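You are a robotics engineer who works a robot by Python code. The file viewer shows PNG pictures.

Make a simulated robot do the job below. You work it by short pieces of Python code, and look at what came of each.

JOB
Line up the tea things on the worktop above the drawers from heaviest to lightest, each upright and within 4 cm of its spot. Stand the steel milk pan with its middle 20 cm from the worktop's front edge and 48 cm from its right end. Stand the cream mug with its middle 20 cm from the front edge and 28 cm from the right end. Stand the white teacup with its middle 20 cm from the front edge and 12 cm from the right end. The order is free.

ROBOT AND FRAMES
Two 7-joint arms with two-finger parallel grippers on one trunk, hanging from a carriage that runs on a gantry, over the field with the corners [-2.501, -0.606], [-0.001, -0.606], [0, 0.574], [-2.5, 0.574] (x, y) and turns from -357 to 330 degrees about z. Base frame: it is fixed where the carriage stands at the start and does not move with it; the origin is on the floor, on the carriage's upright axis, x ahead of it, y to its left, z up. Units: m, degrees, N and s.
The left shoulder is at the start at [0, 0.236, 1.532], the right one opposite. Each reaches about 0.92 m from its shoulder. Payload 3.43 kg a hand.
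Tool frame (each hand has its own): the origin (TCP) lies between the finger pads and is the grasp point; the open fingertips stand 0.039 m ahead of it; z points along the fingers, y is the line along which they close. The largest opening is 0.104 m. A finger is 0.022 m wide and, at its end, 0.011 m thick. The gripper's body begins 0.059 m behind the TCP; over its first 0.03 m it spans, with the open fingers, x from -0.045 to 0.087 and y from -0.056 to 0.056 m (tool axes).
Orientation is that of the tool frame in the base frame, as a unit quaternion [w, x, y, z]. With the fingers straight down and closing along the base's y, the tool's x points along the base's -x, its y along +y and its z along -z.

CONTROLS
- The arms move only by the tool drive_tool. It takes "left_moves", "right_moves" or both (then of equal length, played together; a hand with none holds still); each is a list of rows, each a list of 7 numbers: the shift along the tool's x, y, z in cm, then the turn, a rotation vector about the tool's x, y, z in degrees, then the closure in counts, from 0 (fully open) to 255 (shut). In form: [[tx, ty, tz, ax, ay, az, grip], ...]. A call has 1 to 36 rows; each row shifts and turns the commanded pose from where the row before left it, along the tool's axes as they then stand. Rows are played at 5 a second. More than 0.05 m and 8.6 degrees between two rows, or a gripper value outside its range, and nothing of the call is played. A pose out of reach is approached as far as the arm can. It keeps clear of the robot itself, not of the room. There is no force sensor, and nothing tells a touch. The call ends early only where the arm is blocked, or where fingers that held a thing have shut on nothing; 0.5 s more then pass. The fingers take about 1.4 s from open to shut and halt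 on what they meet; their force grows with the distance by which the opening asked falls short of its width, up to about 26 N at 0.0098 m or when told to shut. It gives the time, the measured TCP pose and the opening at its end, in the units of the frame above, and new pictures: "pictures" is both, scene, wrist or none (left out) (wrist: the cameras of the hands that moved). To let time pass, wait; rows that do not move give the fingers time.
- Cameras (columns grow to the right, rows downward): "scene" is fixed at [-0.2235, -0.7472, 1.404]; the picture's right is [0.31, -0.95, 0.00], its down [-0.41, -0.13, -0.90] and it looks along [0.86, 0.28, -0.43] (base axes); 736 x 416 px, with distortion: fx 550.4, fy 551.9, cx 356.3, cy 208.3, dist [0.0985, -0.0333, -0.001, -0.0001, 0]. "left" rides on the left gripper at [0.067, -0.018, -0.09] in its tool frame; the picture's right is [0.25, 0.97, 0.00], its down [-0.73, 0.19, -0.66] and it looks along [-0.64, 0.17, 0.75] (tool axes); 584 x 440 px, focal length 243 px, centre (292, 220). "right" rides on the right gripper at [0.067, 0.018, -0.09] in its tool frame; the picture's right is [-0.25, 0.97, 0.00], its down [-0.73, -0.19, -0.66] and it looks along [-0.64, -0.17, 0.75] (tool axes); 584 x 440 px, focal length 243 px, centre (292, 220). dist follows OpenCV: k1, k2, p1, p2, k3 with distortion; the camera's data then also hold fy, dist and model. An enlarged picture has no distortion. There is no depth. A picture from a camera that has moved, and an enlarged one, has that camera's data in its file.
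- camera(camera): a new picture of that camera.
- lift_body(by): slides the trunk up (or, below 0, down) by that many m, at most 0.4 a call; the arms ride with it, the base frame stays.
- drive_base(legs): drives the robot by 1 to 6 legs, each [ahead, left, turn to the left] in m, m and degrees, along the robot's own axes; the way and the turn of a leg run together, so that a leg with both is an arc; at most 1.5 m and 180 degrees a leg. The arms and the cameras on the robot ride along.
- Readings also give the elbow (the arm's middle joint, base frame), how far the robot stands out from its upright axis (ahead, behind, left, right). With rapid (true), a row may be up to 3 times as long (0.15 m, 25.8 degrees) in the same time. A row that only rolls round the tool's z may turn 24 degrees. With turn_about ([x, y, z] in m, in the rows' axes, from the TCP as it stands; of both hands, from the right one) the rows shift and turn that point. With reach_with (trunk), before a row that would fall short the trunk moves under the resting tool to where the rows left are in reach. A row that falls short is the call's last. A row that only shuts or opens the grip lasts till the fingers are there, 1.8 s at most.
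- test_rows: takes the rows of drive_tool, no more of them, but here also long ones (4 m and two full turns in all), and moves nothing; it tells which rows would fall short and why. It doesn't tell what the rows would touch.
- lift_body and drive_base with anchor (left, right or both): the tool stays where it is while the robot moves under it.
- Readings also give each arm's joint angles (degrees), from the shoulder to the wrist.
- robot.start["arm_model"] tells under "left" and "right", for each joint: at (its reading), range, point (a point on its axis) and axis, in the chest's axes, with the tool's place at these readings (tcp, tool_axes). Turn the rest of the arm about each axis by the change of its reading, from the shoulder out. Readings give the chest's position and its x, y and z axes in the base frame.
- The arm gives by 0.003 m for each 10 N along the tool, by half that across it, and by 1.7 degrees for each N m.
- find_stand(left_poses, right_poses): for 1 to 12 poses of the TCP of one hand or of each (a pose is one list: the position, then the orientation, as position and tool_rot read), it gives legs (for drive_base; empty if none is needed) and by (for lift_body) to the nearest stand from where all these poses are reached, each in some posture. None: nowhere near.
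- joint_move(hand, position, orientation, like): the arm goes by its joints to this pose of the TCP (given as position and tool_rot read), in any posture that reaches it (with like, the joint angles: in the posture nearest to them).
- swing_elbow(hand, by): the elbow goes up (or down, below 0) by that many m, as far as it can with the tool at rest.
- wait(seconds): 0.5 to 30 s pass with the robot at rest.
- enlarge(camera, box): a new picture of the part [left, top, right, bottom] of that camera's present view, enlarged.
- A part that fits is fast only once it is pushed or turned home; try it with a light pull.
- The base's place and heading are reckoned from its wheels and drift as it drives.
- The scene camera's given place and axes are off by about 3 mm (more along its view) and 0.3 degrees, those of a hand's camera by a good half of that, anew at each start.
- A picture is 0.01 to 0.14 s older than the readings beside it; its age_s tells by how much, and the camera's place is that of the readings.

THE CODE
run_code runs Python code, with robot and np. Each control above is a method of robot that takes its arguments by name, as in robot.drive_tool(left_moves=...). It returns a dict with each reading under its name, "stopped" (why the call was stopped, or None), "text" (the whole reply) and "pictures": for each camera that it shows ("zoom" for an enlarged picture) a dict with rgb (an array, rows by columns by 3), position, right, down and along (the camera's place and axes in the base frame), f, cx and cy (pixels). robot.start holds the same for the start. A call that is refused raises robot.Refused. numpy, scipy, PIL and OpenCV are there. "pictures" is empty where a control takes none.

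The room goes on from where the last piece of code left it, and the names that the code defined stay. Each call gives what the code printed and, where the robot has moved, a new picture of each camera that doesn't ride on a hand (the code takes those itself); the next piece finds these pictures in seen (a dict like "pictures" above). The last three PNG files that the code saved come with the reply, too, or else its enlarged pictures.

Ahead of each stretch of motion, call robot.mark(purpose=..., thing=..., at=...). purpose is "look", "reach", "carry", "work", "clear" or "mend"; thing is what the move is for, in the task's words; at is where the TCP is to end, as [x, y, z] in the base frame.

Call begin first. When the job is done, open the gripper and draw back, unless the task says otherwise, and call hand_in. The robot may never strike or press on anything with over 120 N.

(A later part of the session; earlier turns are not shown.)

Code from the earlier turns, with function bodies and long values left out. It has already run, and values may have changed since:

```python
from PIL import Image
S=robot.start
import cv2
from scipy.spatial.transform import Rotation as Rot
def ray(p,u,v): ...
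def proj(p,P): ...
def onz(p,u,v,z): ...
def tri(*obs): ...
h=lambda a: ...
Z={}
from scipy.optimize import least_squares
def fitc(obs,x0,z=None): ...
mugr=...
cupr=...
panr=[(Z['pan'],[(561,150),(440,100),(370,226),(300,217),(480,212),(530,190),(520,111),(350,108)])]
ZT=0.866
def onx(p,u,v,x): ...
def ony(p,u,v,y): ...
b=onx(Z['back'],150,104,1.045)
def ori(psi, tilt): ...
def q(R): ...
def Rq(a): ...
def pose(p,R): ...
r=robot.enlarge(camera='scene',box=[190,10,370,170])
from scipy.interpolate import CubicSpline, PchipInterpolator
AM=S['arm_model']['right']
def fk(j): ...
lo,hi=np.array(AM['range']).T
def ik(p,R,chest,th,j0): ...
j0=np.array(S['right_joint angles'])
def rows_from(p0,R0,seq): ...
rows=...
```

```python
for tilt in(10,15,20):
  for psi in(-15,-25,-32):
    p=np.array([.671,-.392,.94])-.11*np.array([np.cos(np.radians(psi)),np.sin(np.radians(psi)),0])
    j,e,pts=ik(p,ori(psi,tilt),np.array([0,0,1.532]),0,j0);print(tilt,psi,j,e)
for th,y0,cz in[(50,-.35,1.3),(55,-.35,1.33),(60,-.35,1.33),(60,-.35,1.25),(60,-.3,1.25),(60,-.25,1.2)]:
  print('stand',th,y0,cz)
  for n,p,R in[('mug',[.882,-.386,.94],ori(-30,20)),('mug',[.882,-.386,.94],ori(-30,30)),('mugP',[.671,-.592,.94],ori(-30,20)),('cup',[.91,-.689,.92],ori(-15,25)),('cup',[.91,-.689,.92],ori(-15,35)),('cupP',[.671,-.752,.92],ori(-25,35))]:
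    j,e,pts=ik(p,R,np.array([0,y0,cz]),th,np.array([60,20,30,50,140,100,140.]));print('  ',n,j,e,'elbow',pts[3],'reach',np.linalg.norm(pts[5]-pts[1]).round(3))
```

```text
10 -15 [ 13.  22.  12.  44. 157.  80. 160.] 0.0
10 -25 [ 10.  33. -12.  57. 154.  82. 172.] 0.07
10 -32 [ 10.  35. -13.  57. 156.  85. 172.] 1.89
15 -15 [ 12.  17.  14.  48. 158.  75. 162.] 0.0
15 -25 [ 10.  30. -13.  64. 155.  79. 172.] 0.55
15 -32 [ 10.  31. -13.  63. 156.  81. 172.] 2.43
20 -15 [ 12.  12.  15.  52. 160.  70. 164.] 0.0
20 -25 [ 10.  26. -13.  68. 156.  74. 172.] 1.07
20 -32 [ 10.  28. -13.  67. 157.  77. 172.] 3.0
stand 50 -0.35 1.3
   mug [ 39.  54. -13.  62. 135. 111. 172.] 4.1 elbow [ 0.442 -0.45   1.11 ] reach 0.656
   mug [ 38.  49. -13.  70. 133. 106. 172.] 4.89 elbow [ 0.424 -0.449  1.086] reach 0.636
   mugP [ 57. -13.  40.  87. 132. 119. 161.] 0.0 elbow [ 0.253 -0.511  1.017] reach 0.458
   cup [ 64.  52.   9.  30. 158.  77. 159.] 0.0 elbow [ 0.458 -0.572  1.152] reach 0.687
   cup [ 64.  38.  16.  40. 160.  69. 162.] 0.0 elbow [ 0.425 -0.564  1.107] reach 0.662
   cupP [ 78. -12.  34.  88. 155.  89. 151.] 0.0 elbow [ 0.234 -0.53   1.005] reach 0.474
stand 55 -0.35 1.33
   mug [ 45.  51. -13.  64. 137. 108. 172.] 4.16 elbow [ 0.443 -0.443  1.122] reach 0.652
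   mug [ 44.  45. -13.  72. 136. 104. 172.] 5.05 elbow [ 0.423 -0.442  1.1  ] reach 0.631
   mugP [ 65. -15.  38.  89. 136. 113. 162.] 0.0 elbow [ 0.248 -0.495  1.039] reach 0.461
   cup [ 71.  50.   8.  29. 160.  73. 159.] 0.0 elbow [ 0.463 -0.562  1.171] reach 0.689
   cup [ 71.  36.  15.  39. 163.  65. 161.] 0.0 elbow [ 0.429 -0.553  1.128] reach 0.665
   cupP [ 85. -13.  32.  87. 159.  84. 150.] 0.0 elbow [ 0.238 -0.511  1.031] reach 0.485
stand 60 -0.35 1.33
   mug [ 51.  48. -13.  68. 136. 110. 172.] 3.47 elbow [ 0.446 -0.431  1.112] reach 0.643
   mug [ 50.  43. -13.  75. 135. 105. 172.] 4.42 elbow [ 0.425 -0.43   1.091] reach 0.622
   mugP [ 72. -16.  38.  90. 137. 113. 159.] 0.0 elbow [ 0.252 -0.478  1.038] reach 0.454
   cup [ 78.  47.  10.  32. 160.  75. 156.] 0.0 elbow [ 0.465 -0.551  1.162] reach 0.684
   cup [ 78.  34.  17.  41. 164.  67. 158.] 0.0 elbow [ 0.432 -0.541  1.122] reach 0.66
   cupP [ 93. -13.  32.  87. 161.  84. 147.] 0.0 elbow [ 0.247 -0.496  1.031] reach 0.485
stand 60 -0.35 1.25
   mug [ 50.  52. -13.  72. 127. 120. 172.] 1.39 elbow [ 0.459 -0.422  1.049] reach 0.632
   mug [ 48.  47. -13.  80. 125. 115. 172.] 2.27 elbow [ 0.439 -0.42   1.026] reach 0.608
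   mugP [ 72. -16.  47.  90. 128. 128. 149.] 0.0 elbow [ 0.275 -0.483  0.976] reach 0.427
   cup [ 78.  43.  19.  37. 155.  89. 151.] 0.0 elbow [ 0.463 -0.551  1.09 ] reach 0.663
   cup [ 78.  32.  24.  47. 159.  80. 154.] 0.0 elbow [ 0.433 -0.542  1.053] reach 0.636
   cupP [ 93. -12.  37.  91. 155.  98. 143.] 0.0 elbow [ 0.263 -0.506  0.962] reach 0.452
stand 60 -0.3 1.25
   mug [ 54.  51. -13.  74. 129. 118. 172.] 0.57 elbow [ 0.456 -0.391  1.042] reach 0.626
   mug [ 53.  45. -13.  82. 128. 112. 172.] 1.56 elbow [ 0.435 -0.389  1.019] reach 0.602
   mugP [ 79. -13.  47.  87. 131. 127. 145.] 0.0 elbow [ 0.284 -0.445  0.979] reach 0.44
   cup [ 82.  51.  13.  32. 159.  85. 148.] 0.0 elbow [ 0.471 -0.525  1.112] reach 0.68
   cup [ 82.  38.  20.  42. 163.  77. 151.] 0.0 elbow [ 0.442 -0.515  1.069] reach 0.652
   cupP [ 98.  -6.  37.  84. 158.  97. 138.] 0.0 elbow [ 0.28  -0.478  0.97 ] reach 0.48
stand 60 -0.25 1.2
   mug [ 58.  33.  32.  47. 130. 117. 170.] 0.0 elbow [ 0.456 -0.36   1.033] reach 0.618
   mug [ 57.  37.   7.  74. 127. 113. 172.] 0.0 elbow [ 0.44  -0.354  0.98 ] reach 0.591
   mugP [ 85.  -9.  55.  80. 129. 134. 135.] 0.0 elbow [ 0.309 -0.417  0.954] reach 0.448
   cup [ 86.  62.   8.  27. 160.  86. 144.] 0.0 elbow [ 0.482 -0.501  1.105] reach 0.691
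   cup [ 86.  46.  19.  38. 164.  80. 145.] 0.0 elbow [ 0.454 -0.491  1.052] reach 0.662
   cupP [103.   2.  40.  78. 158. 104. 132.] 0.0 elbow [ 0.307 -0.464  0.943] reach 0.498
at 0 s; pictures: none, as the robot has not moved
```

```python
# mug handle direction from two views
ca=[(287,135),(268,124),(245,132),(229,155),(224,182),(230,210),(247,240),(268,264),(295,282)]
cb=[(375,292),(398,303),(425,293),(441,265),(439,230),(420,202),(390,180),(355,163),(325,158)]
for ang in range(80,131,10):
    e=np.array([np.cos(np.radians(ang)),np.sin(np.radians(ang)),0]);n=np.array([-e[1],e[0],0])
    out=[]
    for p,cs,ob in((Z['mug'],ca,mugr[0]),(Z['rmug'],cb,mugr[1])):
        c=np.r_[fitc([ob],[.88,-.385,.04],.962)[0][:2],0]
        L=[]
        for u,v in cs:
            o,d=ray(p,u,v);X=o+d*((c-o)@n)/(d@n);L.append([(X-c)@e,X[2]])
        out.append(np.array(L))
    dd=[abs(cv2.pointPolygonTest((out[0]*1000).astype(np.float32).reshape(-1,1,2),tuple(map(float,x*1000)),True)) for x in out[1][1:-1]]
    print(ang,np.mean(dd).round(2),out[0].max(0).round(4),out[1].max(0).round(4))
jn=np.array([60,20,30,50,140,100,140.])
for th,y0,cz in[(60,-.25,1.28),(60,-.22,1.25),(55,-.25,1.25),(55,-.22,1.28),(60,-.28,1.28)]:
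  print('stand',th,y0,cz)
  for n,p,R in[('mug',[.882,-.386,.94],ori(-25,15)),('mug',[.882,-.386,.94],ori(-25,25)),('mugP',[.671,-.592,.94],ori(-25,20)),('cup',[.91,-.689,.92],ori(-30,30)),('cup',[.91,-.689,.92],ori(-35,38)),('cupP',[.671,-.752,.92],ori(-45,35)),('pan',[.605,-.179,.94],ori(2,15)),('panP',[.56,-.392,.94],ori(0,15))]:
    j,e,pts=ik(p,R,np.array([0,y0,cz]),th,jn);print('  ',n,j,e,'elbow',pts[3],'reach',np.linalg.norm(pts[5]-pts[1]).round(3))
```

```text
80 1.71 [0.0796 0.9449] [0.0766 0.9436]
90 0.52 [0.0729 0.9491] [0.0726 0.9494]
100 1.91 [0.0693 0.9528] [0.0711 0.9548]
110 3.71 [0.0679 0.9562] [0.0718 0.9602]
120 5.86 [0.0687 0.9597] [0.0749 0.9668]
130 8.66 [0.0717 0.9633] [0.0807 0.9746]
stand 60 -0.25 1.28
   mug [ 59.  35.  25.  42. 139. 108. 170.] 0.0 elbow [ 0.456 -0.366  1.1  ] reach 0.642
   mug [ 58.  44. -12.  78. 136. 105. 172.] 0.04 elbow [ 0.432 -0.36   1.045] reach 0.614
   mugP [ 86. -10.  43.  84. 140. 119. 139.] 0.0 elbow [ 0.286 -0.408  1.006] reach 0.466
   cup [ 84.  55.   7.  29. 157.  71. 168.] 0.0 elbow [ 0.472 -0.485  1.142] reach 0.691
   cup [ 83.  54. -13.  55. 154.  70. 172.] 0.79 elbow [ 0.449 -0.472  1.089] reach 0.672
   cupP [ 98.  -1.  34.  77. 149.  90. 160.] 0.0 elbow [ 0.295 -0.439  1.002] reach 0.516
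   pan [ 32. -21.  47.  93. 124. 133. 155.] 0.0 elbow [ 0.243 -0.347  0.999] reach 0.415
   panP [ 65. -38.  44. 113. 133. 131. 128.] 0.0 elbow [ 0.159 -0.364  0.996] reach 0.33
stand 60 -0.22 1.25
   mug [ 62.  36.  28.  43. 137. 112. 165.] 0.0 elbow [ 0.46  -0.348  1.08 ] reach 0.637
   mug [ 61.  26.  31.  52. 138. 104. 170.] 0.0 elbow [ 0.432 -0.342  1.048] reach 0.607
   mugP [ 89.  -7.  47.  80. 138. 124. 133.] 0.0 elbow [ 0.302 -0.392  0.989] reach 0.471
   cup [ 86.  61.   4.  26. 158.  72. 165.] 0.0 elbow [ 0.478 -0.471  1.137] reach 0.696
   cup [ 85.  58. -12.  51. 153.  70. 172.] 0.08 elbow [ 0.458 -0.455  1.079] reach 0.677
   cupP [101.   3.  35.  74. 150.  93. 156.] 0.0 elbow [ 0.31  -0.429  0.985] reach 0.524
   pan [ 36. -25.  53.  94. 121. 139. 147.] 0.0 elbow [ 0.241 -0.321  0.978] reach 0.394
   panP [ 70. -40.  52. 110. 130. 138. 119.] 0.0 elbow [ 0.172 -0.332  0.976] reach 0.323
stand 55 -0.25 1.25
   mug [ 53.  39.  25.  40. 137. 111. 170.] 0.0 elbow [ 0.458 -0.376  1.089] reach 0.648
   mug [ 51.  41.   1.  69. 134. 108. 172.] 0.0 elbow [ 0.436 -0.37   1.034] reach 0.619
   mugP [ 78.  -9.  47.  82. 136. 125. 138.] 0.0 elbow [ 0.288 -0.426  0.985] reach 0.461
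   cup [ 77.  55.   9.  30. 154.  75. 168.] 0.0 elbow [ 0.466 -0.495  1.119] reach 0.687
   cup [ 76.  56. -13.  57. 151.  75. 172.] 0.77 elbow [ 0.446 -0.483  1.066] reach 0.668
   cupP [ 91.  -1.  36.  79. 146.  95. 160.] 0.0 elbow [ 0.292 -0.456  0.977] reach 0.505
   pan [ 25. -19.  52.  88. 120. 138. 152.] 0.0 elbow [ 0.254 -0.351  0.983] reach 0.424
   panP [ 56. -38.  52. 109. 128. 138. 126.] 0.0 elbow [ 0.168 -0.385  0.974] reach 0.329
stand 55 -0.22 1.28
   mug [ 56.  39.  23.  39. 140. 106. 170.] 0.0 elbow [ 0.455 -0.358  1.111] reach 0.653
   mug [ 54.  46. -12.  74. 137. 103. 172.] 0.07 elbow [ 0.43  -0.353  1.054] reach 0.624
   mugP [ 82.  -7.  43.  80. 141. 118. 139.] 0.0 elbow [ 0.287 -0.402  1.01 ] reach 0.481
   cup [ 79.  72.  -9.  20. 160.  62. 170.] 0.0 elbow [ 0.48  -0.484  1.189] reach 0.706
   cup [ 79.  59. -13.  47. 156.  66. 172.] 1.01 elbow [ 0.449 -0.469  1.11 ] reach 0.685
   cupP [ 93.   2.  33.  74. 150.  88. 161.] 0.0 elbow [ 0.295 -0.436  1.008] reach 0.532
   pan [ 29. -21.  47.  92. 125. 132. 153.] 0.0 elbow [ 0.236 -0.334  1.   ] reach 0.419
   panP [ 62. -36.  45. 110. 134. 132. 126.] 0.0 elbow [ 0.16  -0.351  0.996] reach 0.341
stand 60 -0.28 1.28
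   mug [ 57.  37.  21.  46. 138. 110. 172.] 0.0 elbow [ 0.457 -0.384  1.096] reach 0.643
   mug [ 56.  45. -13.  78. 135. 107. 172.] 0.53 elbow [ 0.434 -0.38   1.047] reach 0.614
   mugP [ 82. -13.  43.  86. 138. 120. 142.] 0.0 elbow [ 0.278 -0.428  1.003] reach 0.454
   cup [ 81.  48.  12.  33. 154.  75. 169.] 0.0 elbow [ 0.465 -0.499  1.123] reach 0.68
   cup [ 81.  51. -13.  60. 152.  73. 172.] 1.09 elbow [ 0.443 -0.489  1.075] reach 0.661
   cupP [ 95.  -5.  34.  81. 147.  91. 163.] 0.0 elbow [ 0.285 -0.455  0.997] reach 0.5
   pan [ 28. -18.  46.  90. 123. 133. 158.] 0.0 elbow [ 0.254 -0.367  1.002] reach 0.43
   panP [ 59. -38.  44. 114. 132. 132. 133.] 0.0 elbow [ 0.158 -0.399  0.996] reach 0.329
at 0 s; pictures: none, as the robot has not moved
```

```python
for th,y0,cz in[(60,-.33,1.28),(60,-.36,1.26),(65,-.36,1.28),(60,-.40,1.28),(60,-.36,1.31)]:
  print('stand',th,y0,cz)
  for n,p,R in[('mugpre',[.865,-.40,1.04],ori(45,10)),('mug',[.882,-.386,.94],ori(45,10)),('mug',[.882,-.386,.94],ori(45,16)),('mugP',[.671,-.592,.94],ori(0,15)),('cuppre',[.86,-.675,1.0],ori(-18,30)),('cup',[.91,-.689,.92],ori(-18,22)),('cup',[.91,-.689,.92],ori(-20,30)),('cupP',[.671,-.752,.92],ori(-35,30)),('pan',[.605,-.179,.94],ori(2,12)),('panpre',[.585,-.179,1.04],ori(2,12)),('panP',[.56,-.392,.94],ori(0,12)),('mid',[.6,-.45,1.07],ori(-10,20))]:
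    j,e,pts=ik(p,R,np.array([0,y0,cz]),th,jn);print('  ',n,j,e,'elbow',pts[3],'reach',np.linalg.norm(pts[5]-pts[1]).round(3))
```

```text
stand 60 -0.33 1.28
   mugpre [ 58.  39.  40.  31. 141. 128.  93.] 0.0 elbow [ 0.472 -0.439  1.16 ] reach 0.636
   mug [ 57.  43.  24.  31. 151. 111. 103.] 0.0 elbow [ 0.478 -0.433  1.134] reach 0.666
   mug [ 58.  37.  27.  37. 156. 108. 103.] 0.0 elbow [ 0.463 -0.44   1.113] reach 0.65
   mugP [ 79. -15.  50.  82. 139. 128. 117.] 0.0 elbow [ 0.282 -0.475  1.012] reach 0.456
   cuppre [ 79.  25.  33.  55. 150.  99. 149.] 0.0 elbow [ 0.416 -0.522  1.078] reach 0.594
   cup [ 79.  52.  11.  30. 156.  84. 155.] 0.0 elbow [ 0.476 -0.541  1.138] reach 0.685
   cup [ 79.  40.  18.  39. 157.  79. 159.] 0.0 elbow [ 0.451 -0.531  1.101] reach 0.662
   cupP [ 93.  -8.  36.  84. 148.  99. 152.] 0.0 elbow [ 0.278 -0.495  0.996] reach 0.483
   pan [ 23. -12.  48.  81. 122. 136. 161.] 0.0 elbow [ 0.278 -0.393  1.013] reach 0.464
   panpre [ 21. -21.  77.  68. 109. 152. 149.] 0.0 elbow [ 0.28  -0.388  1.069] reach 0.43
   panP [ 50. -37.  48. 109. 126. 137. 138.] 0.0 elbow [ 0.174 -0.453  0.999] reach 0.342
   mid [ 58. -39.  74.  98. 115. 149. 129.] 0.0 elbow [ 0.226 -0.447  1.044] reach 0.324
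stand 60 -0.36 1.26
   mugpre [ 55.  41.  41.  30. 140. 130.  95.] 0.0 elbow [ 0.475 -0.456  1.151] reach 0.637
   mug [ 54.  44.  25.  31. 149. 113. 104.] 0.0 elbow [ 0.48  -0.45   1.122] reach 0.664
   mug [ 55.  38.  28.  37. 155. 110. 105.] 0.0 elbow [ 0.466 -0.457  1.1  ] reach 0.648
   mugP [ 75. -17.  53.  83. 136. 132. 118.] 0.0 elbow [ 0.281 -0.499  0.997] reach 0.442
   cuppre [ 76.  23.  35.  57. 147. 103. 149.] 0.0 elbow [ 0.416 -0.541  1.059] reach 0.582
   cup [ 76.  46.  17.  34. 153.  90. 155.] 0.0 elbow [ 0.471 -0.557  1.108] reach 0.672
   cup [ 76.  36.  22.  43. 154.  84. 160.] 0.0 elbow [ 0.447 -0.548  1.075] reach 0.648
   cupP [ 89. -10.  38.  88. 145. 104. 153.] 0.0 elbow [ 0.273 -0.517  0.975] reach 0.461
   pan [ 20.  -8.  51.  76. 119. 139. 162.] 0.0 elbow [ 0.292 -0.405  1.006] reach 0.476
   panpre [ 18. -16.  81.  60. 107. 153. 151.] 0.0 elbow [ 0.292 -0.401  1.069] reach 0.449
   panP [ 45. -37.  53. 106. 122. 142. 139.] 0.0 elbow [ 0.186 -0.483  0.986] reach 0.341
   mid [ 53. -41.  82.  93. 111. 151. 131.] 0.0 elbow [ 0.231 -0.475  1.04 ] reach 0.327
stand 65 -0.36 1.28
   mugpre [ 62.  36.  43.  32. 140. 130.  93.] 0.0 elbow [ 0.474 -0.446  1.153] reach 0.627
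   mug [ 61.  40.  27.  33. 150. 112. 103.] 0.0 elbow [ 0.479 -0.44   1.125] reach 0.657
   mug [ 62.  34.  29.  39. 155. 109. 104.] 0.0 elbow [ 0.464 -0.447  1.105] reach 0.641
   mugP [ 83. -17.  50.  85. 138. 129. 117.] 0.0 elbow [ 0.281 -0.482  1.009] reach 0.444
   cuppre [ 84.  21.  35.  58. 149. 101. 148.] 0.0 elbow [ 0.416 -0.528  1.07 ] reach 0.581
   cup [ 83.  45.  16.  34. 155.  87. 154.] 0.0 elbow [ 0.474 -0.546  1.12 ] reach 0.672
   cup [ 83.  35.  21.  43. 156.  81. 159.] 0.0 elbow [ 0.45  -0.536  1.088] reach 0.649
   cupP [ 97. -11.  37.  87. 148. 100. 152.] 0.0 elbow [ 0.277 -0.499  0.992] reach 0.469
   pan [ 26. -12.  48.  81. 121. 136. 163.] 0.0 elbow [ 0.286 -0.402  1.013] reach 0.463
   panpre [ 24. -21.  77.  68. 108. 152. 151.] 0.0 elbow [ 0.287 -0.397  1.07 ] reach 0.43
   panP [ 52. -38.  47. 110. 125. 137. 140.] 0.0 elbow [ 0.177 -0.468  0.999] reach 0.335
   mid [ 61. -41.  74. 100. 114. 149. 130.] 0.0 elbow [ 0.227 -0.459  1.043] reach 0.315
stand 60 -0.4 1.28
   mugpre [ 52.  41.  37.  31. 141. 126. 100.] 0.0 elbow [ 0.475 -0.479  1.162] reach 0.642
   mug [ 51.  47.  20.  30. 151. 108. 110.] 0.0 elbow [ 0.482 -0.473  1.142] reach 0.673
   mug [ 52.  40.  24.  36. 156. 105. 110.] 0.0 elbow [ 0.467 -0.481  1.118] reach 0.656
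   mugP [ 70. -18.  49.  86. 136. 129. 125.] 0.0 elbow [ 0.27  -0.53   1.007] reach 0.439
   cuppre [ 73.  20.  35.  59. 146. 102. 153.] 0.0 elbow [ 0.408 -0.563  1.066] reach 0.575
   cup [ 73.  42.  18.  37. 152.  89. 159.] 0.0 elbow [ 0.465 -0.579  1.112] reach 0.666
   cup [ 73.  33.  22.  44. 152.  82. 164.] 0.0 elbow [ 0.44  -0.57   1.082] reach 0.644
   cupP [ 84. -14.  36.  92. 143. 102. 158.] 0.0 elbow [ 0.256 -0.541  0.988] reach 0.451
   pan [ 17.  -2.  45.  72. 122. 134. 169.] 0.0 elbow [ 0.301 -0.427  1.026] reach 0.507
   panpre [ 15.  -8.  70.  60. 109. 150. 157.] 0.0 elbow [ 0.303 -0.419  1.078] reach 0.477
   panP [ 38. -34.  48. 104. 123. 138. 147.] 0.0 elbow [ 0.194 -0.522  0.999] reach 0.36
   mid [ 46. -38.  75.  95. 109. 150. 137.] 0.0 elbow [ 0.232 -0.511  1.047] reach 0.334
stand 60 -0.36 1.31
   mugpre [ 55.  38.  36.  33. 143. 124.  98.] 0.0 elbow [ 0.469 -0.456  1.175] reach 0.64
   mug [ 54.  45.  19.  30. 153. 105. 108.] 0.0 elbow [ 0.479 -0.45   1.159] reach 0.674
   mug [ 55.  38.  23.  36. 159. 102. 108.] 0.0 elbow [ 0.463 -0.458  1.137] reach 0.659
   mugP [ 75. -16.  45.  85. 141. 123. 123.] 0.0 elbow [ 0.268 -0.496  1.031] reach 0.458
   cuppre [ 76.  21.  32.  57. 150.  96. 153.] 0.0 elbow [ 0.406 -0.538  1.093] reach 0.591
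   cup [ 76.  48.  11.  31. 156.  81. 158.] 0.0 elbow [ 0.472 -0.557  1.153] reach 0.684
   cup [ 76.  37.  17.  40. 157.  75. 163.] 0.0 elbow [ 0.446 -0.548  1.118] reach 0.662
   cupP [ 89. -11.  34.  86. 148.  95. 157.] 0.0 elbow [ 0.262 -0.51   1.017] reach 0.48
   pan [ 20.  -7.  42.  78. 126. 130. 169.] 0.0 elbow [ 0.283 -0.412  1.039] reach 0.49
   panpre [ 18. -14.  65.  71. 112. 148. 155.] 0.0 elbow [ 0.287 -0.405  1.081] reach 0.452
   panP [ 45. -34.  42. 108. 129. 131. 147.] 0.0 elbow [ 0.172 -0.487  1.021] reach 0.36
   mid [ 53. -36.  64. 102. 116. 145. 136.] 0.0 elbow [ 0.22  -0.476  1.054] reach 0.329
at 0 s; pictures: none, as the robot has not moved
```

```python
th=np.radians(62);D=np.array([-0.004,-0.345,0])
v=Rot.from_euler('z',-th/2).apply(D)*(th/2)/np.sin(th/2)
robot.mark(purpose='reach',thing='cream mug',at=[.882,-.386,.945])
r=robot.drive_base(legs=[[float(v[0]),float(v[1]),62.0]])
print(r['text'])
def snap(c,name=None):
    p=robot.camera(camera=c)['pictures'][c]
    H,W=p['rgb'].shape[:2]
    Image.fromarray(p['rgb']).resize((2*W,2*H),Image.LANCZOS).save((name or c)+'.png');return p
p1l=snap('left');p1r=snap('right')
```

```text
time_s: 3.0
left_position: [-0.0946, 0.2806, 1.1573]
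left_tool_rot: [0.001, -0.517, 0.856, -0.001]
left_finger_gap: 0.1041
left_joint angles: [14.4, 17.0, 16.8, 78.5, 120.7, 147.0, 106.3]
left_elbow: [-0.1779, -0.0707, 1.2683]
right_position: [0.5715, -0.1896, 1.1955]
right_tool_rot: [0.0, -0.517, 0.856, 0.0]
right_finger_gap: 0.1042
right_joint angles: [26.6, -9.8, 49.7, 76.9, 110.1, 159.3, 83.5]
right_elbow: [0.2841, -0.3933, 1.2716]
trunk travel left (down, up): [-0.546, 0.094]
robot x, y, heading: [-0.0082, -0.3476, 62.2]
stands out: [0.572, 0.114, 0.433, 0.507]
chest position: [-0.0083, -0.3463, 1.5323]
chest axes: [[0.4656, 0.885, -0.0002], [-0.885, 0.4656, -0.0002], [-0.0001, 0.0003, 1.0]]
at 3 s; pictures: scene, left.png, right.png
```

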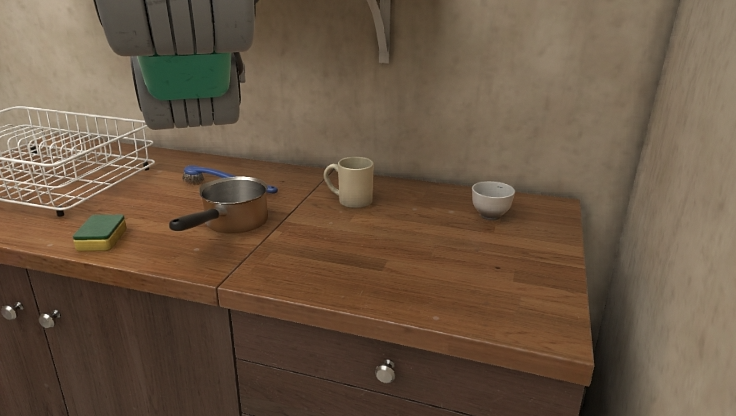

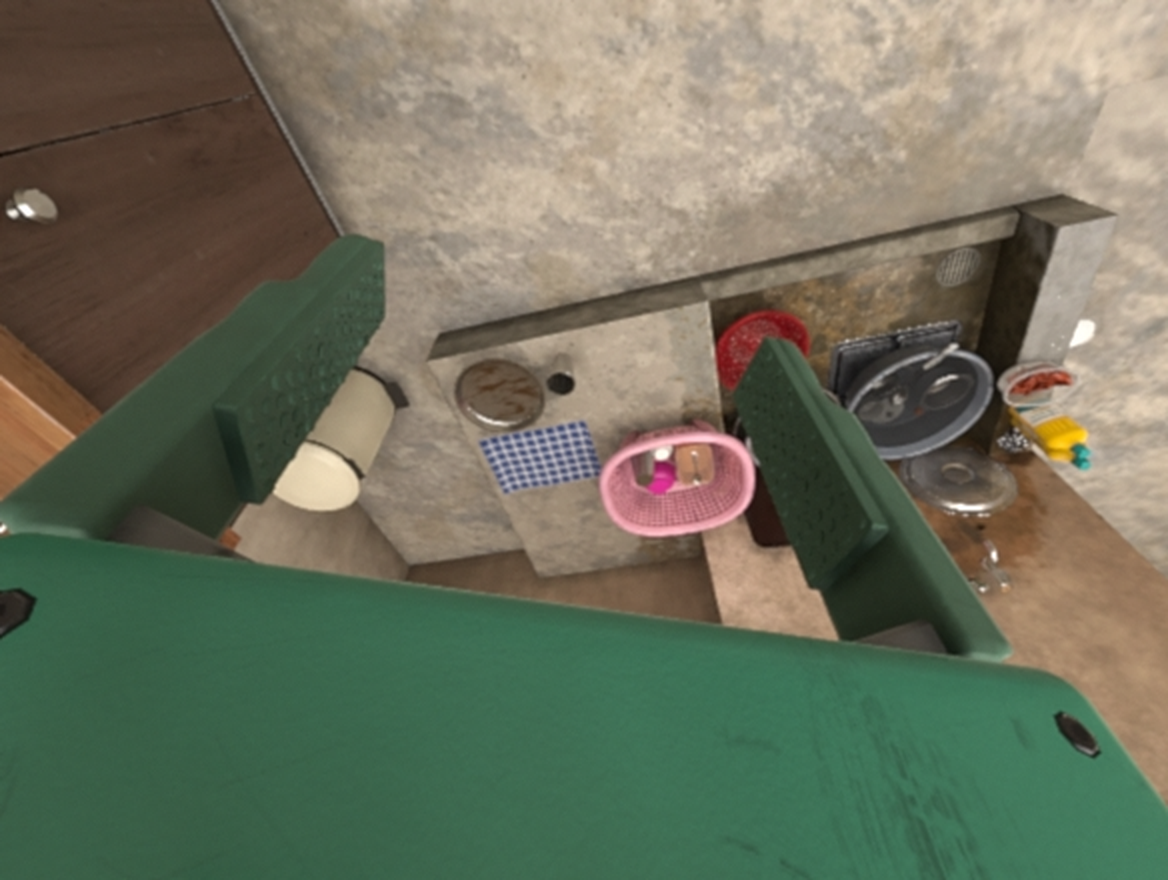

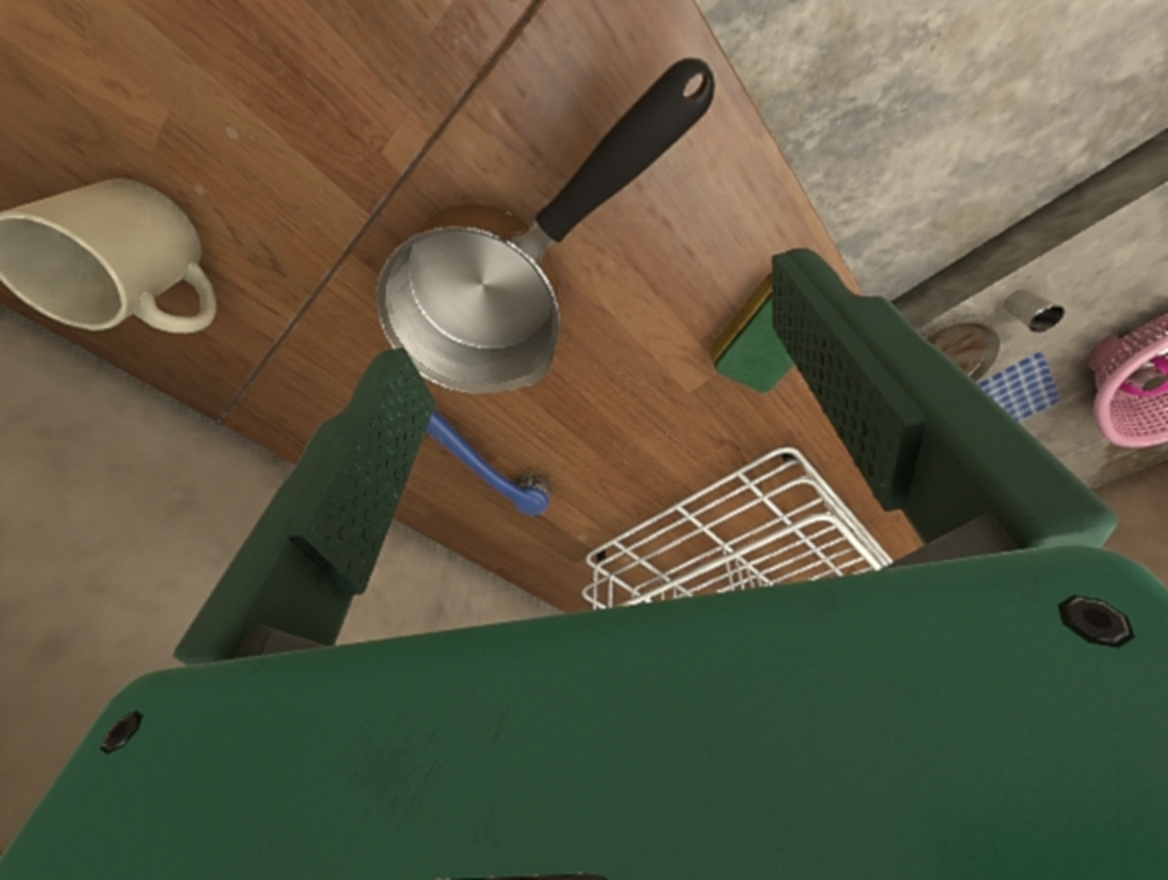

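```python
last=r
def circ(x,y,rr,z):
    t=np.linspace(0,2*np.pi,90);return np.stack([x+rr*np.cos(t),y+rr*np.sin(t),z+0*t],1)
def line(a,b): return np.linspace(a,b,40)
EDG=[line([.471,-.872,ZT],[.471,.3,ZT]),line([.471,-.872,ZT],[1.06,-.872,ZT]),line([.471,-.269,ZT],[1.06,-.269,ZT])]
def overlay(p,curves,name,s=2):
    im=cv2.resize(p['rgb'],None,fx=s,fy=s,interpolation=cv2.INTER_CUBIC)
    for C in curves:
        C=np.atleast_2d(C);C=C[(C-p['position'])@p['along']>.02]
        if len(C)==0: continue
        uv=(proj(p,C)*s).round().astype(np.int32)
        if len(uv)==1: cv2.circle(im,tuple(map(int,uv[0])),3,(255,0,0),1)
        else: cv2.polylines(im,[uv],False,(0,255,255),1,cv2.LINE_AA)
    Image.fromarray(im).save(name+'.png')
overlay(p1r,EDG+[circ(.882,-.386,.04,.962),circ(.882,-.386,.039,.869),circ(.716,-.171,.072,.939),circ(.716,-.171,.065,.869),[.5006,-.1823,.971]],'ov')
H=lambda L:[(a/2,b/2) for a,b in L]
m1=(p1r,H([(10,213),(60,227),(105,262),(128,305),(115,325),(85,329),(40,314),(5,284)]))
pn1=(p1r,H([(377,295),(390,252),(450,227),(500,236),(545,272),(559,310),(392,345),(470,392)]))
print('mug',fitc([m1],[.88,-.386,.04],.962),fitc([m1,mugr[0]],[.88,-.386,.04,.962]))
print('pan',fitc([pn1],[.716,-.171,.07],.939),fitc([pn1]+panr,[.716,-.171,.07,.939]))
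print('pan bottom',onz(p1r,481/2,285/2,.869),'hole',onz(p1r,696/2,85/2,.968))
for uv,z in[((536,219),.925),((557,242),.925),((600,141),.945),((632,182),.945),((670,68),.96),((709,110),.96),((706,62),.963),((145,303),.945),((205,325),.93),((193,270),.888),((540,0),ZT),((222,419),ZT),((697,0),ZT),((855,280),ZT)]:
    print(uv,onz(p1r,uv[0]/2,uv[1]/2,z).round(4))
```

```text
mug (array([ 0.8791, -0.383 ,  0.0405]), np.float64(3.21)) (array([ 0.8798, -0.3834,  0.0407,  0.9616]), np.float64(3.43))
pan (array([ 0.7091, -0.169 ,  0.0698]), np.float64(3.45)) (array([ 0.7084, -0.1694,  0.0696,  0.9407]), np.float64(4.41))
pan bottom [ 0.71306356 -0.16915911  0.869     ] hole [ 0.4995931  -0.18037869  0.968     ]
(536, 219) [ 0.6219 -0.1838  0.925 ]
(557, 242) [ 0.6221 -0.1626  0.925 ]
(600, 141) [ 0.5558 -0.192   0.945 ]
(632, 182) [ 0.5556 -0.1615  0.945 ]
(670, 68) [ 0.505  -0.1943  0.96  ]
(709, 110) [ 0.4999 -0.1645  0.96  ]
(706, 62) [ 0.4899 -0.1841  0.963 ]
(145, 303) [ 0.8738 -0.3412  0.945 ]
(205, 325) [ 0.8746 -0.3069  0.93  ]
(193, 270) [ 0.8707 -0.3413  0.888 ]
(540, 0) [ 0.5402 -0.265   0.866 ]
(222, 419) [ 1.0433 -0.2617  0.866 ]
(697, 0) [ 0.4662 -0.1976  0.866 ]
(855, 280) [0.4658 0.0516 0.866 ]
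at 3 s; pictures: ov.png
```

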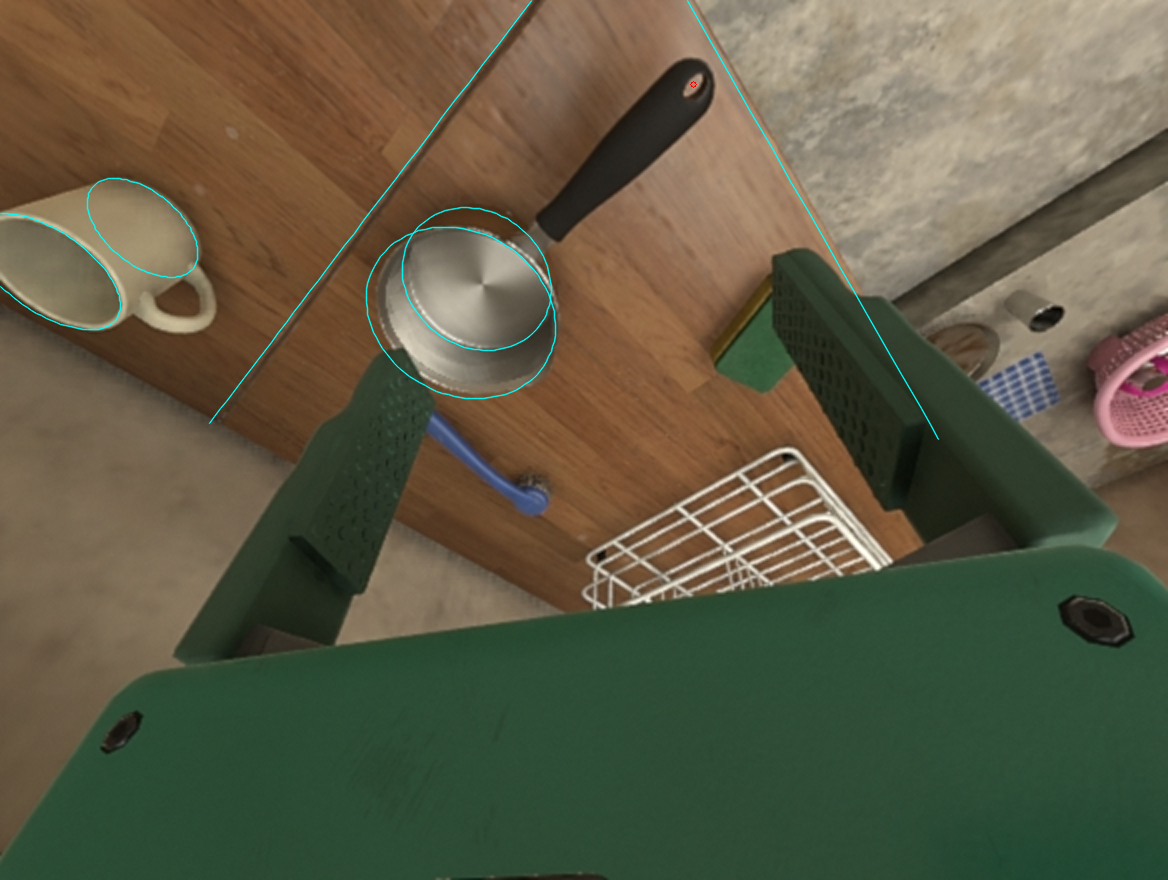

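```python
def path(way,start=None,vmax=.042,wmax=7.5,hand='right',nmin=3,g0=None):
    # way: list of (pos,R,grip); smooth spline with eased timing
    s0=start or last
    P=[np.array(s0[hand+'_position'])]+[np.array(w[0],float) for w in way]
    Rs=[Rq(s0[hand+'_tool_rot'])]+[w[1] for w in way]
    G=[way[0][2] if g0 is None else g0]+[w[2] for w in way]
    d=[max(np.linalg.norm(P[i+1]-P[i])/vmax,np.degrees((Rs[i].inv()*Rs[i+1]).magnitude())/wmax,1e-3) for i in range(len(way))]
    s=np.r_[0,np.cumsum(d)]
    fp=PchipInterpolator(s,np.array(P));fr=PchipInterpolator(s,np.array([(R*Rs[0].inv()).as_rotvec() for R in Rs]))
    for n in range(nmin,37):
        t=(np.arange(n)+.5);ramp=min(3.0,n/2)
        w=np.minimum(1,np.minimum(t,n-t)/ramp);u=np.cumsum(w)/w.sum()*s[-1]
        seq=[(fp(x),Rot.from_rotvec(fr(x))*Rs[0],np.interp(x,s,G)) for x in u]
        rows=rows_from(P[0],Rs[0],seq);a=np.array(rows)
        if np.linalg.norm(a[:,:3],axis=1).max()<=vmax*100 and np.linalg.norm(a[:,3:6],axis=1).max()<=wmax: return rows
    raise ValueError('too long')
def show(r):
    print({k:r[k] for k in('stopped','time_s','right_position','right_tool_rot','right_finger_gap','right_joint angles','right_elbow','chest position')})
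def go(rows,**k):
    global last
    last=robot.drive_tool(right_moves=rows,**k);show(last);return last
dirv=lambda a:np.array([np.cos(np.radians(a)),np.sin(np.radians(a)),0])
MUG=np.array([.879,-.384,.942]);
for tl in(6,10,14):
    Rm=ori(50,tl);pre=MUG-.085*dirv(50)+[0,0,.055]
    rows=path([(pre,Rm,0)]);print(tl,len(rows),robot.test_rows(right_moves=rows)['text'])
    ch=np.array(last['chest position'])
    for dz in(0,-.25):
        print(ik(pre,Rm,ch+[0,0,dz],62.2,jn)[:2])
    print(ik(MUG,Rm,ch+[0,0,-.25],62.2,jn)[:2])
```

```text
6 13 every row is in reach
(array([ 63.,  40.,   9.,  28., 159.,  87., 102.]), np.float64(0.0))
(array([ 63.,  27.,  48.,  33., 137., 131.,  83.]), np.float64(0.0))
(array([ 57.,  50.,  20.,  26., 148., 111.,  99.]), np.float64(0.0))
10 13 every row is in reach
(array([ 64.,  36.,  12.,  31., 163.,  86., 101.]), np.float64(0.0))
(array([ 64.,  25.,  47.,  38., 142., 129.,  84.]), np.float64(0.0))
(array([ 58.,  45.,  23.,  30., 151., 110.,  99.]), np.float64(0.0))
14 13 right hand would fall short: row 12, 13 (row 12: joint 5 at its end (1 is at the shoulder); short by 0.007 m and 0.0 degrees; another posture of the arm reaches the last pose; with reach_with the robot looks for a place from which the rows are in reach)
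(array([ 65.,  43., -13.,  53., 164.,  89.,  99.]), np.float64(0.43))
(array([ 65.,  22.,  46.,  42., 146., 127.,  85.]), np.float64(0.0))
(array([ 59.,  41.,  25.,  34., 155., 109.,  99.]), np.float64(0.0))
at 3 s; pictures: scene
```

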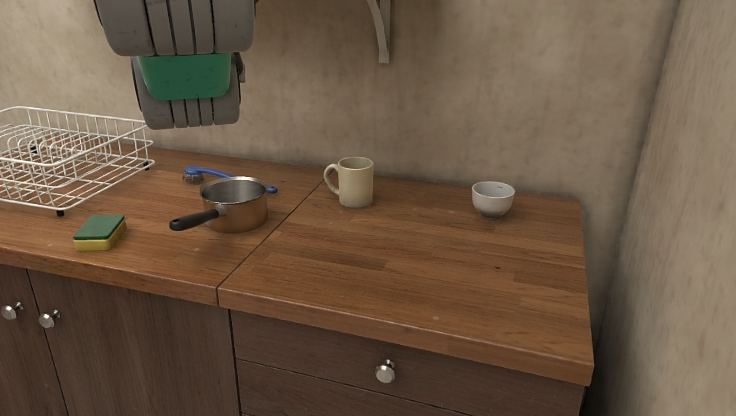

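```python
pre=MUG-.09*dirv(50)+[0,0,.055]
rows=path([([.70,-.35,1.045],ori(55,5),0),(pre,ori(50,8),0)])
t=robot.test_rows(right_moves=rows)['text'];print(len(rows),t)
if t.startswith('every'):
    robot.mark(purpose='reach',thing='cream mug',at=MUG.tolist())
    go(rows)
    if last['stopped'] is None:
        last=robot.lift_body(by=-.25,anchor='right');print(last['text'])
    p2=snap('right')
    overlay(p2,EDG+[circ(.879,-.384,.0405,.962),circ(.879,-.384,.039,.870)],'ov')
```

```text
14 every row is in reach
{'stopped': None, 'time_s': 6.9, 'right_position': [0.8219, -0.4514, 0.9967], 'right_tool_rot': [0.062, -0.423, 0.904, 0.029], 'right_finger_gap': 0.1042, 'right_joint angles': [64.1, 38.8, 5.4, 35.0, 160.4, 88.8, 100.4], 'right_elbow': [0.4377, -0.4609, 1.3157], 'chest position': [-0.0085, -0.3457, 1.5324]}
time_s: 11.9
left_position: [-0.0944, 0.2816, 0.9075]
left_tool_rot: [0.0, -0.516, 0.856, 0.0]
left_finger_gap: 0.1041
left_joint angles: [14.3, 20.4, 9.3, 82.9, 120.2, 147.6, 105.8]
left_elbow: [-0.1788, -0.0695, 1.0127]
right_position: [0.8218, -0.4517, 0.9965]
right_tool_rot: [0.062, -0.422, 0.904, 0.03]
right_finger_gap: 0.1042
right_joint angles: [64.1, 31.0, 28.6, 53.1, 134.2, 137.8, 77.9]
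right_elbow: [0.4419, -0.463, 1.0998]
trunk travel left (down, up): [-0.296, 0.344]
robot x, y, heading: [-0.0085, -0.3473, 62.1]
stands out: [0.572, 0.095, 0.433, 0.852]
chest position: [-0.0088, -0.3455, 1.2871]
chest axes: [[0.4667, 0.8844, 0.0], [-0.8844, 0.4667, 0.0], [0.0, 0.0, 1.0]]
at 12 s; pictures: scene, right.png, ov.png
```

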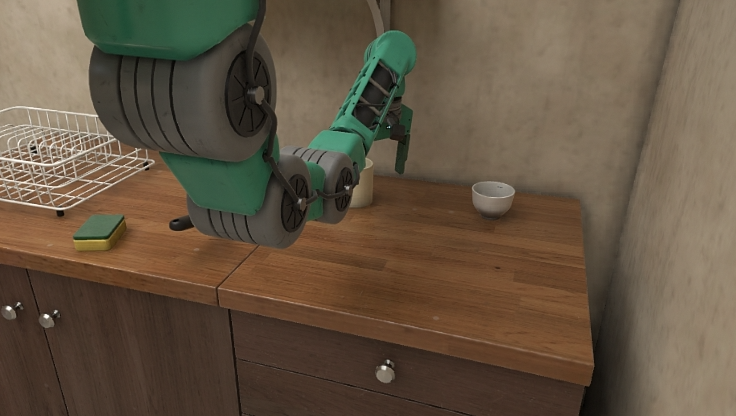

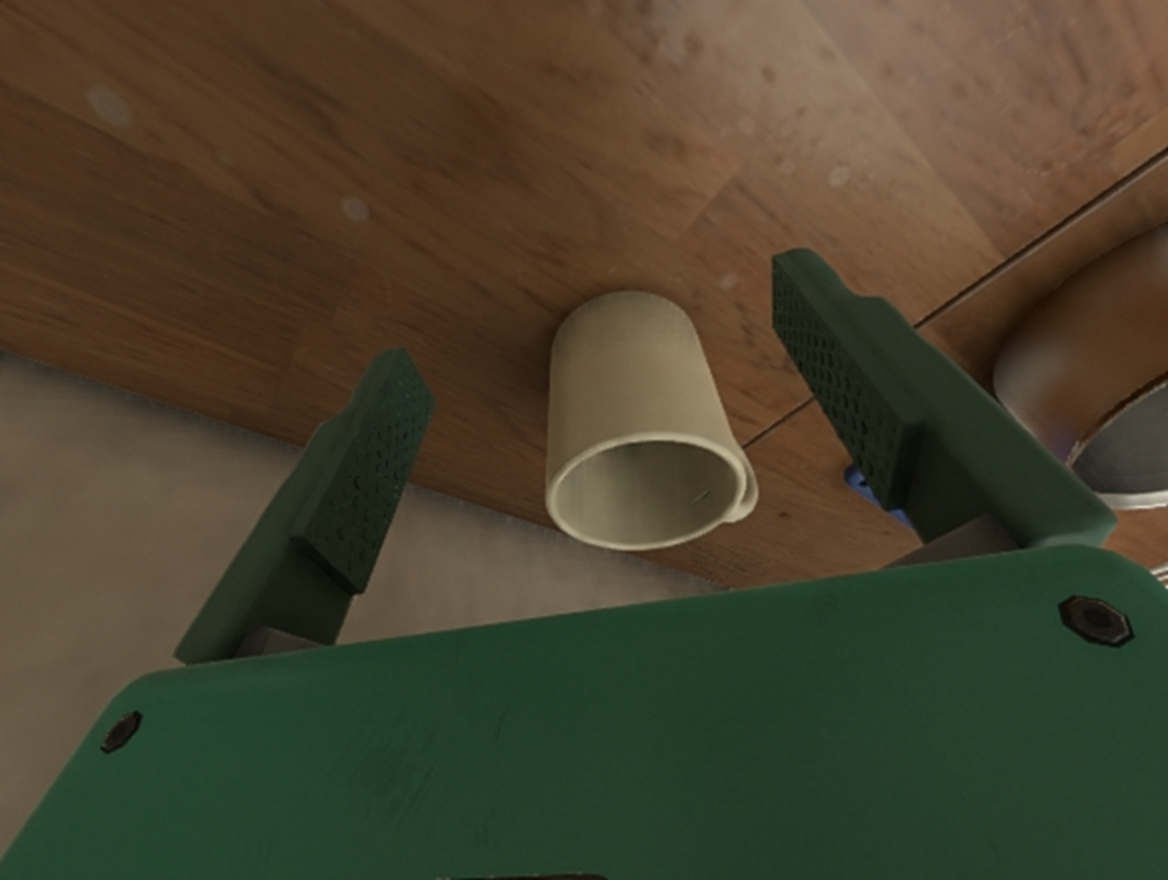

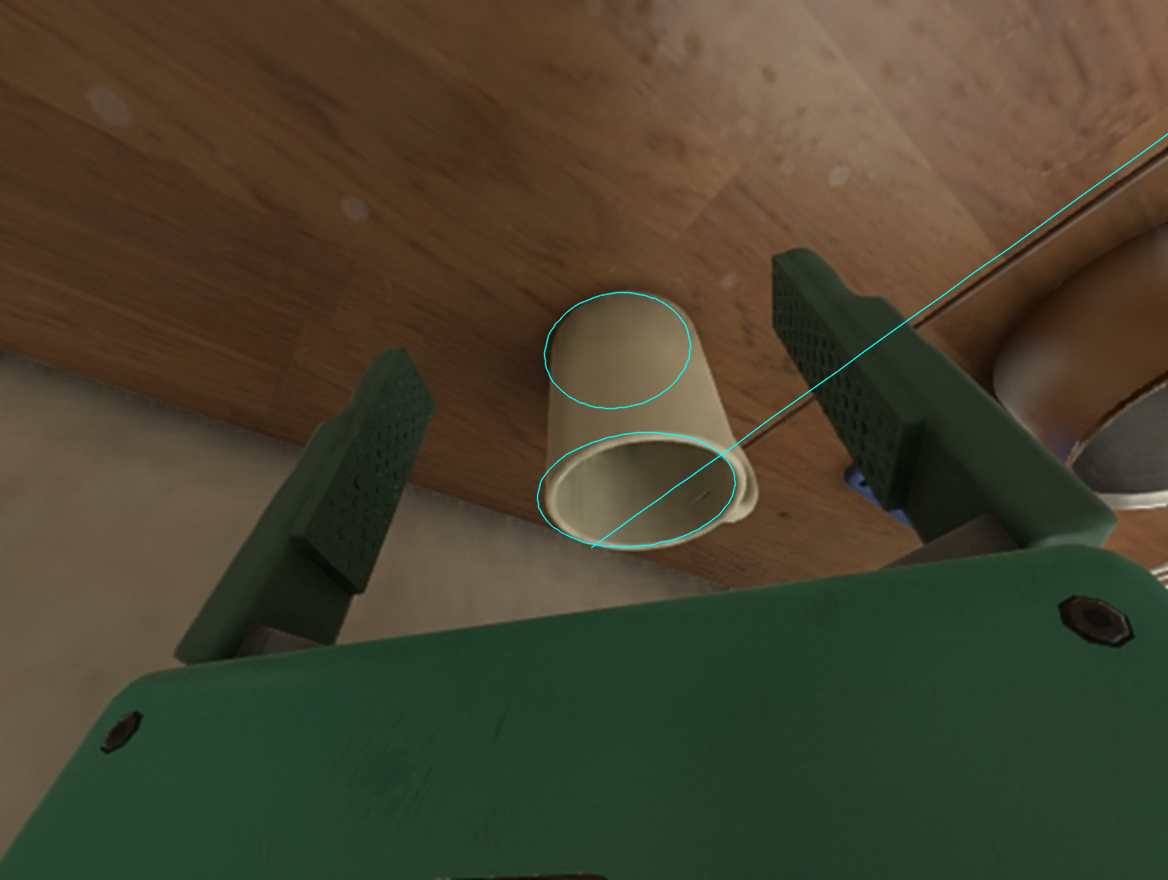

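```python
m2=(p2,H([(546,497),(560,468),(600,442),(655,432),(705,441),(735,461),(746,485),(725,520),(680,543),(625,551),(575,538),(553,519)]))
print(fitc([m2],[.879,-.384,.04],.962),fitc([m1,m2],[.879,-.384,.04,.962]))
Rt=Rq(last['right_tool_rot']);pt=np.array(last['right_position'])
for c in([.011,-.052,.039],[-.011,-.052,.039],[.011,.052,.039],[-.011,.052,.039]):
    print(c,(proj(p2,pt+Rt.apply(c))*2).round(0))
print('spot',tri((p2,839/2,176/2),(p1r,232/2,132/2)),tri((p2,728/2,282/2),(p1r,200/2,190/2)))
print('mark',onz(p2,702/2,497/2,.94))
```

```text
(array([ 0.8782, -0.3796,  0.0414]), np.float64(4.27)) (array([ 0.8759, -0.3821,  0.0405,  0.9644]), np.float64(5.04))
[0.011, -0.052, 0.039] [[408. 339.]]
[-0.011, -0.052, 0.039] [[440. 398.]]
[0.011, 0.052, 0.039] [[768. 250.]]
[-0.011, 0.052, 0.039] [[769. 324.]]
spot (array([ 0.7565, -0.3662,  0.8698]), [0.0005, 0.0005]) (array([ 0.815 , -0.367 ,  0.8691]), [0.0005, 0.0005])
mark [ 0.88374834 -0.33337973  0.94      ]
at 12 s; pictures: none, as the robot has not moved
```

```python
MUGC=np.array([.8762,-.3818,.940]);Gm=MUGC-.0015*dirv(50);Rm=ori(50,12)
rows=path([(Gm,Rm,0)],vmax=.03,nmin=6)
rows.append([0,0,0,0,0,0,84])
t=robot.test_rows(right_moves=rows)['text'];print(len(rows),t)
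if t.startswith('every'):
    robot.mark(purpose='reach',thing='cream mug',at=Gm.tolist())
    go(rows)
    p3=snap('right')
    overlay(p3,[circ(.876,-.382,.0405,.9644),circ(.876,-.382,.039,.872)],'ov')
```

```text
7 every row is in reach
{'stopped': None, 'time_s': 14.3, 'right_position': [0.8748, -0.3842, 0.9409], 'right_tool_rot': [0.095, -0.419, 0.902, 0.044], 'right_finger_gap': 0.08, 'right_joint angles': [58.9, 44.7, 12.6, 43.6, 151.6, 113.0, 97.4], 'right_elbow': [0.4683, -0.4407, 1.1155], 'chest position': [-0.0089, -0.3454, 1.2871]}
at 14 s; pictures: scene, right.png, ov.png
```

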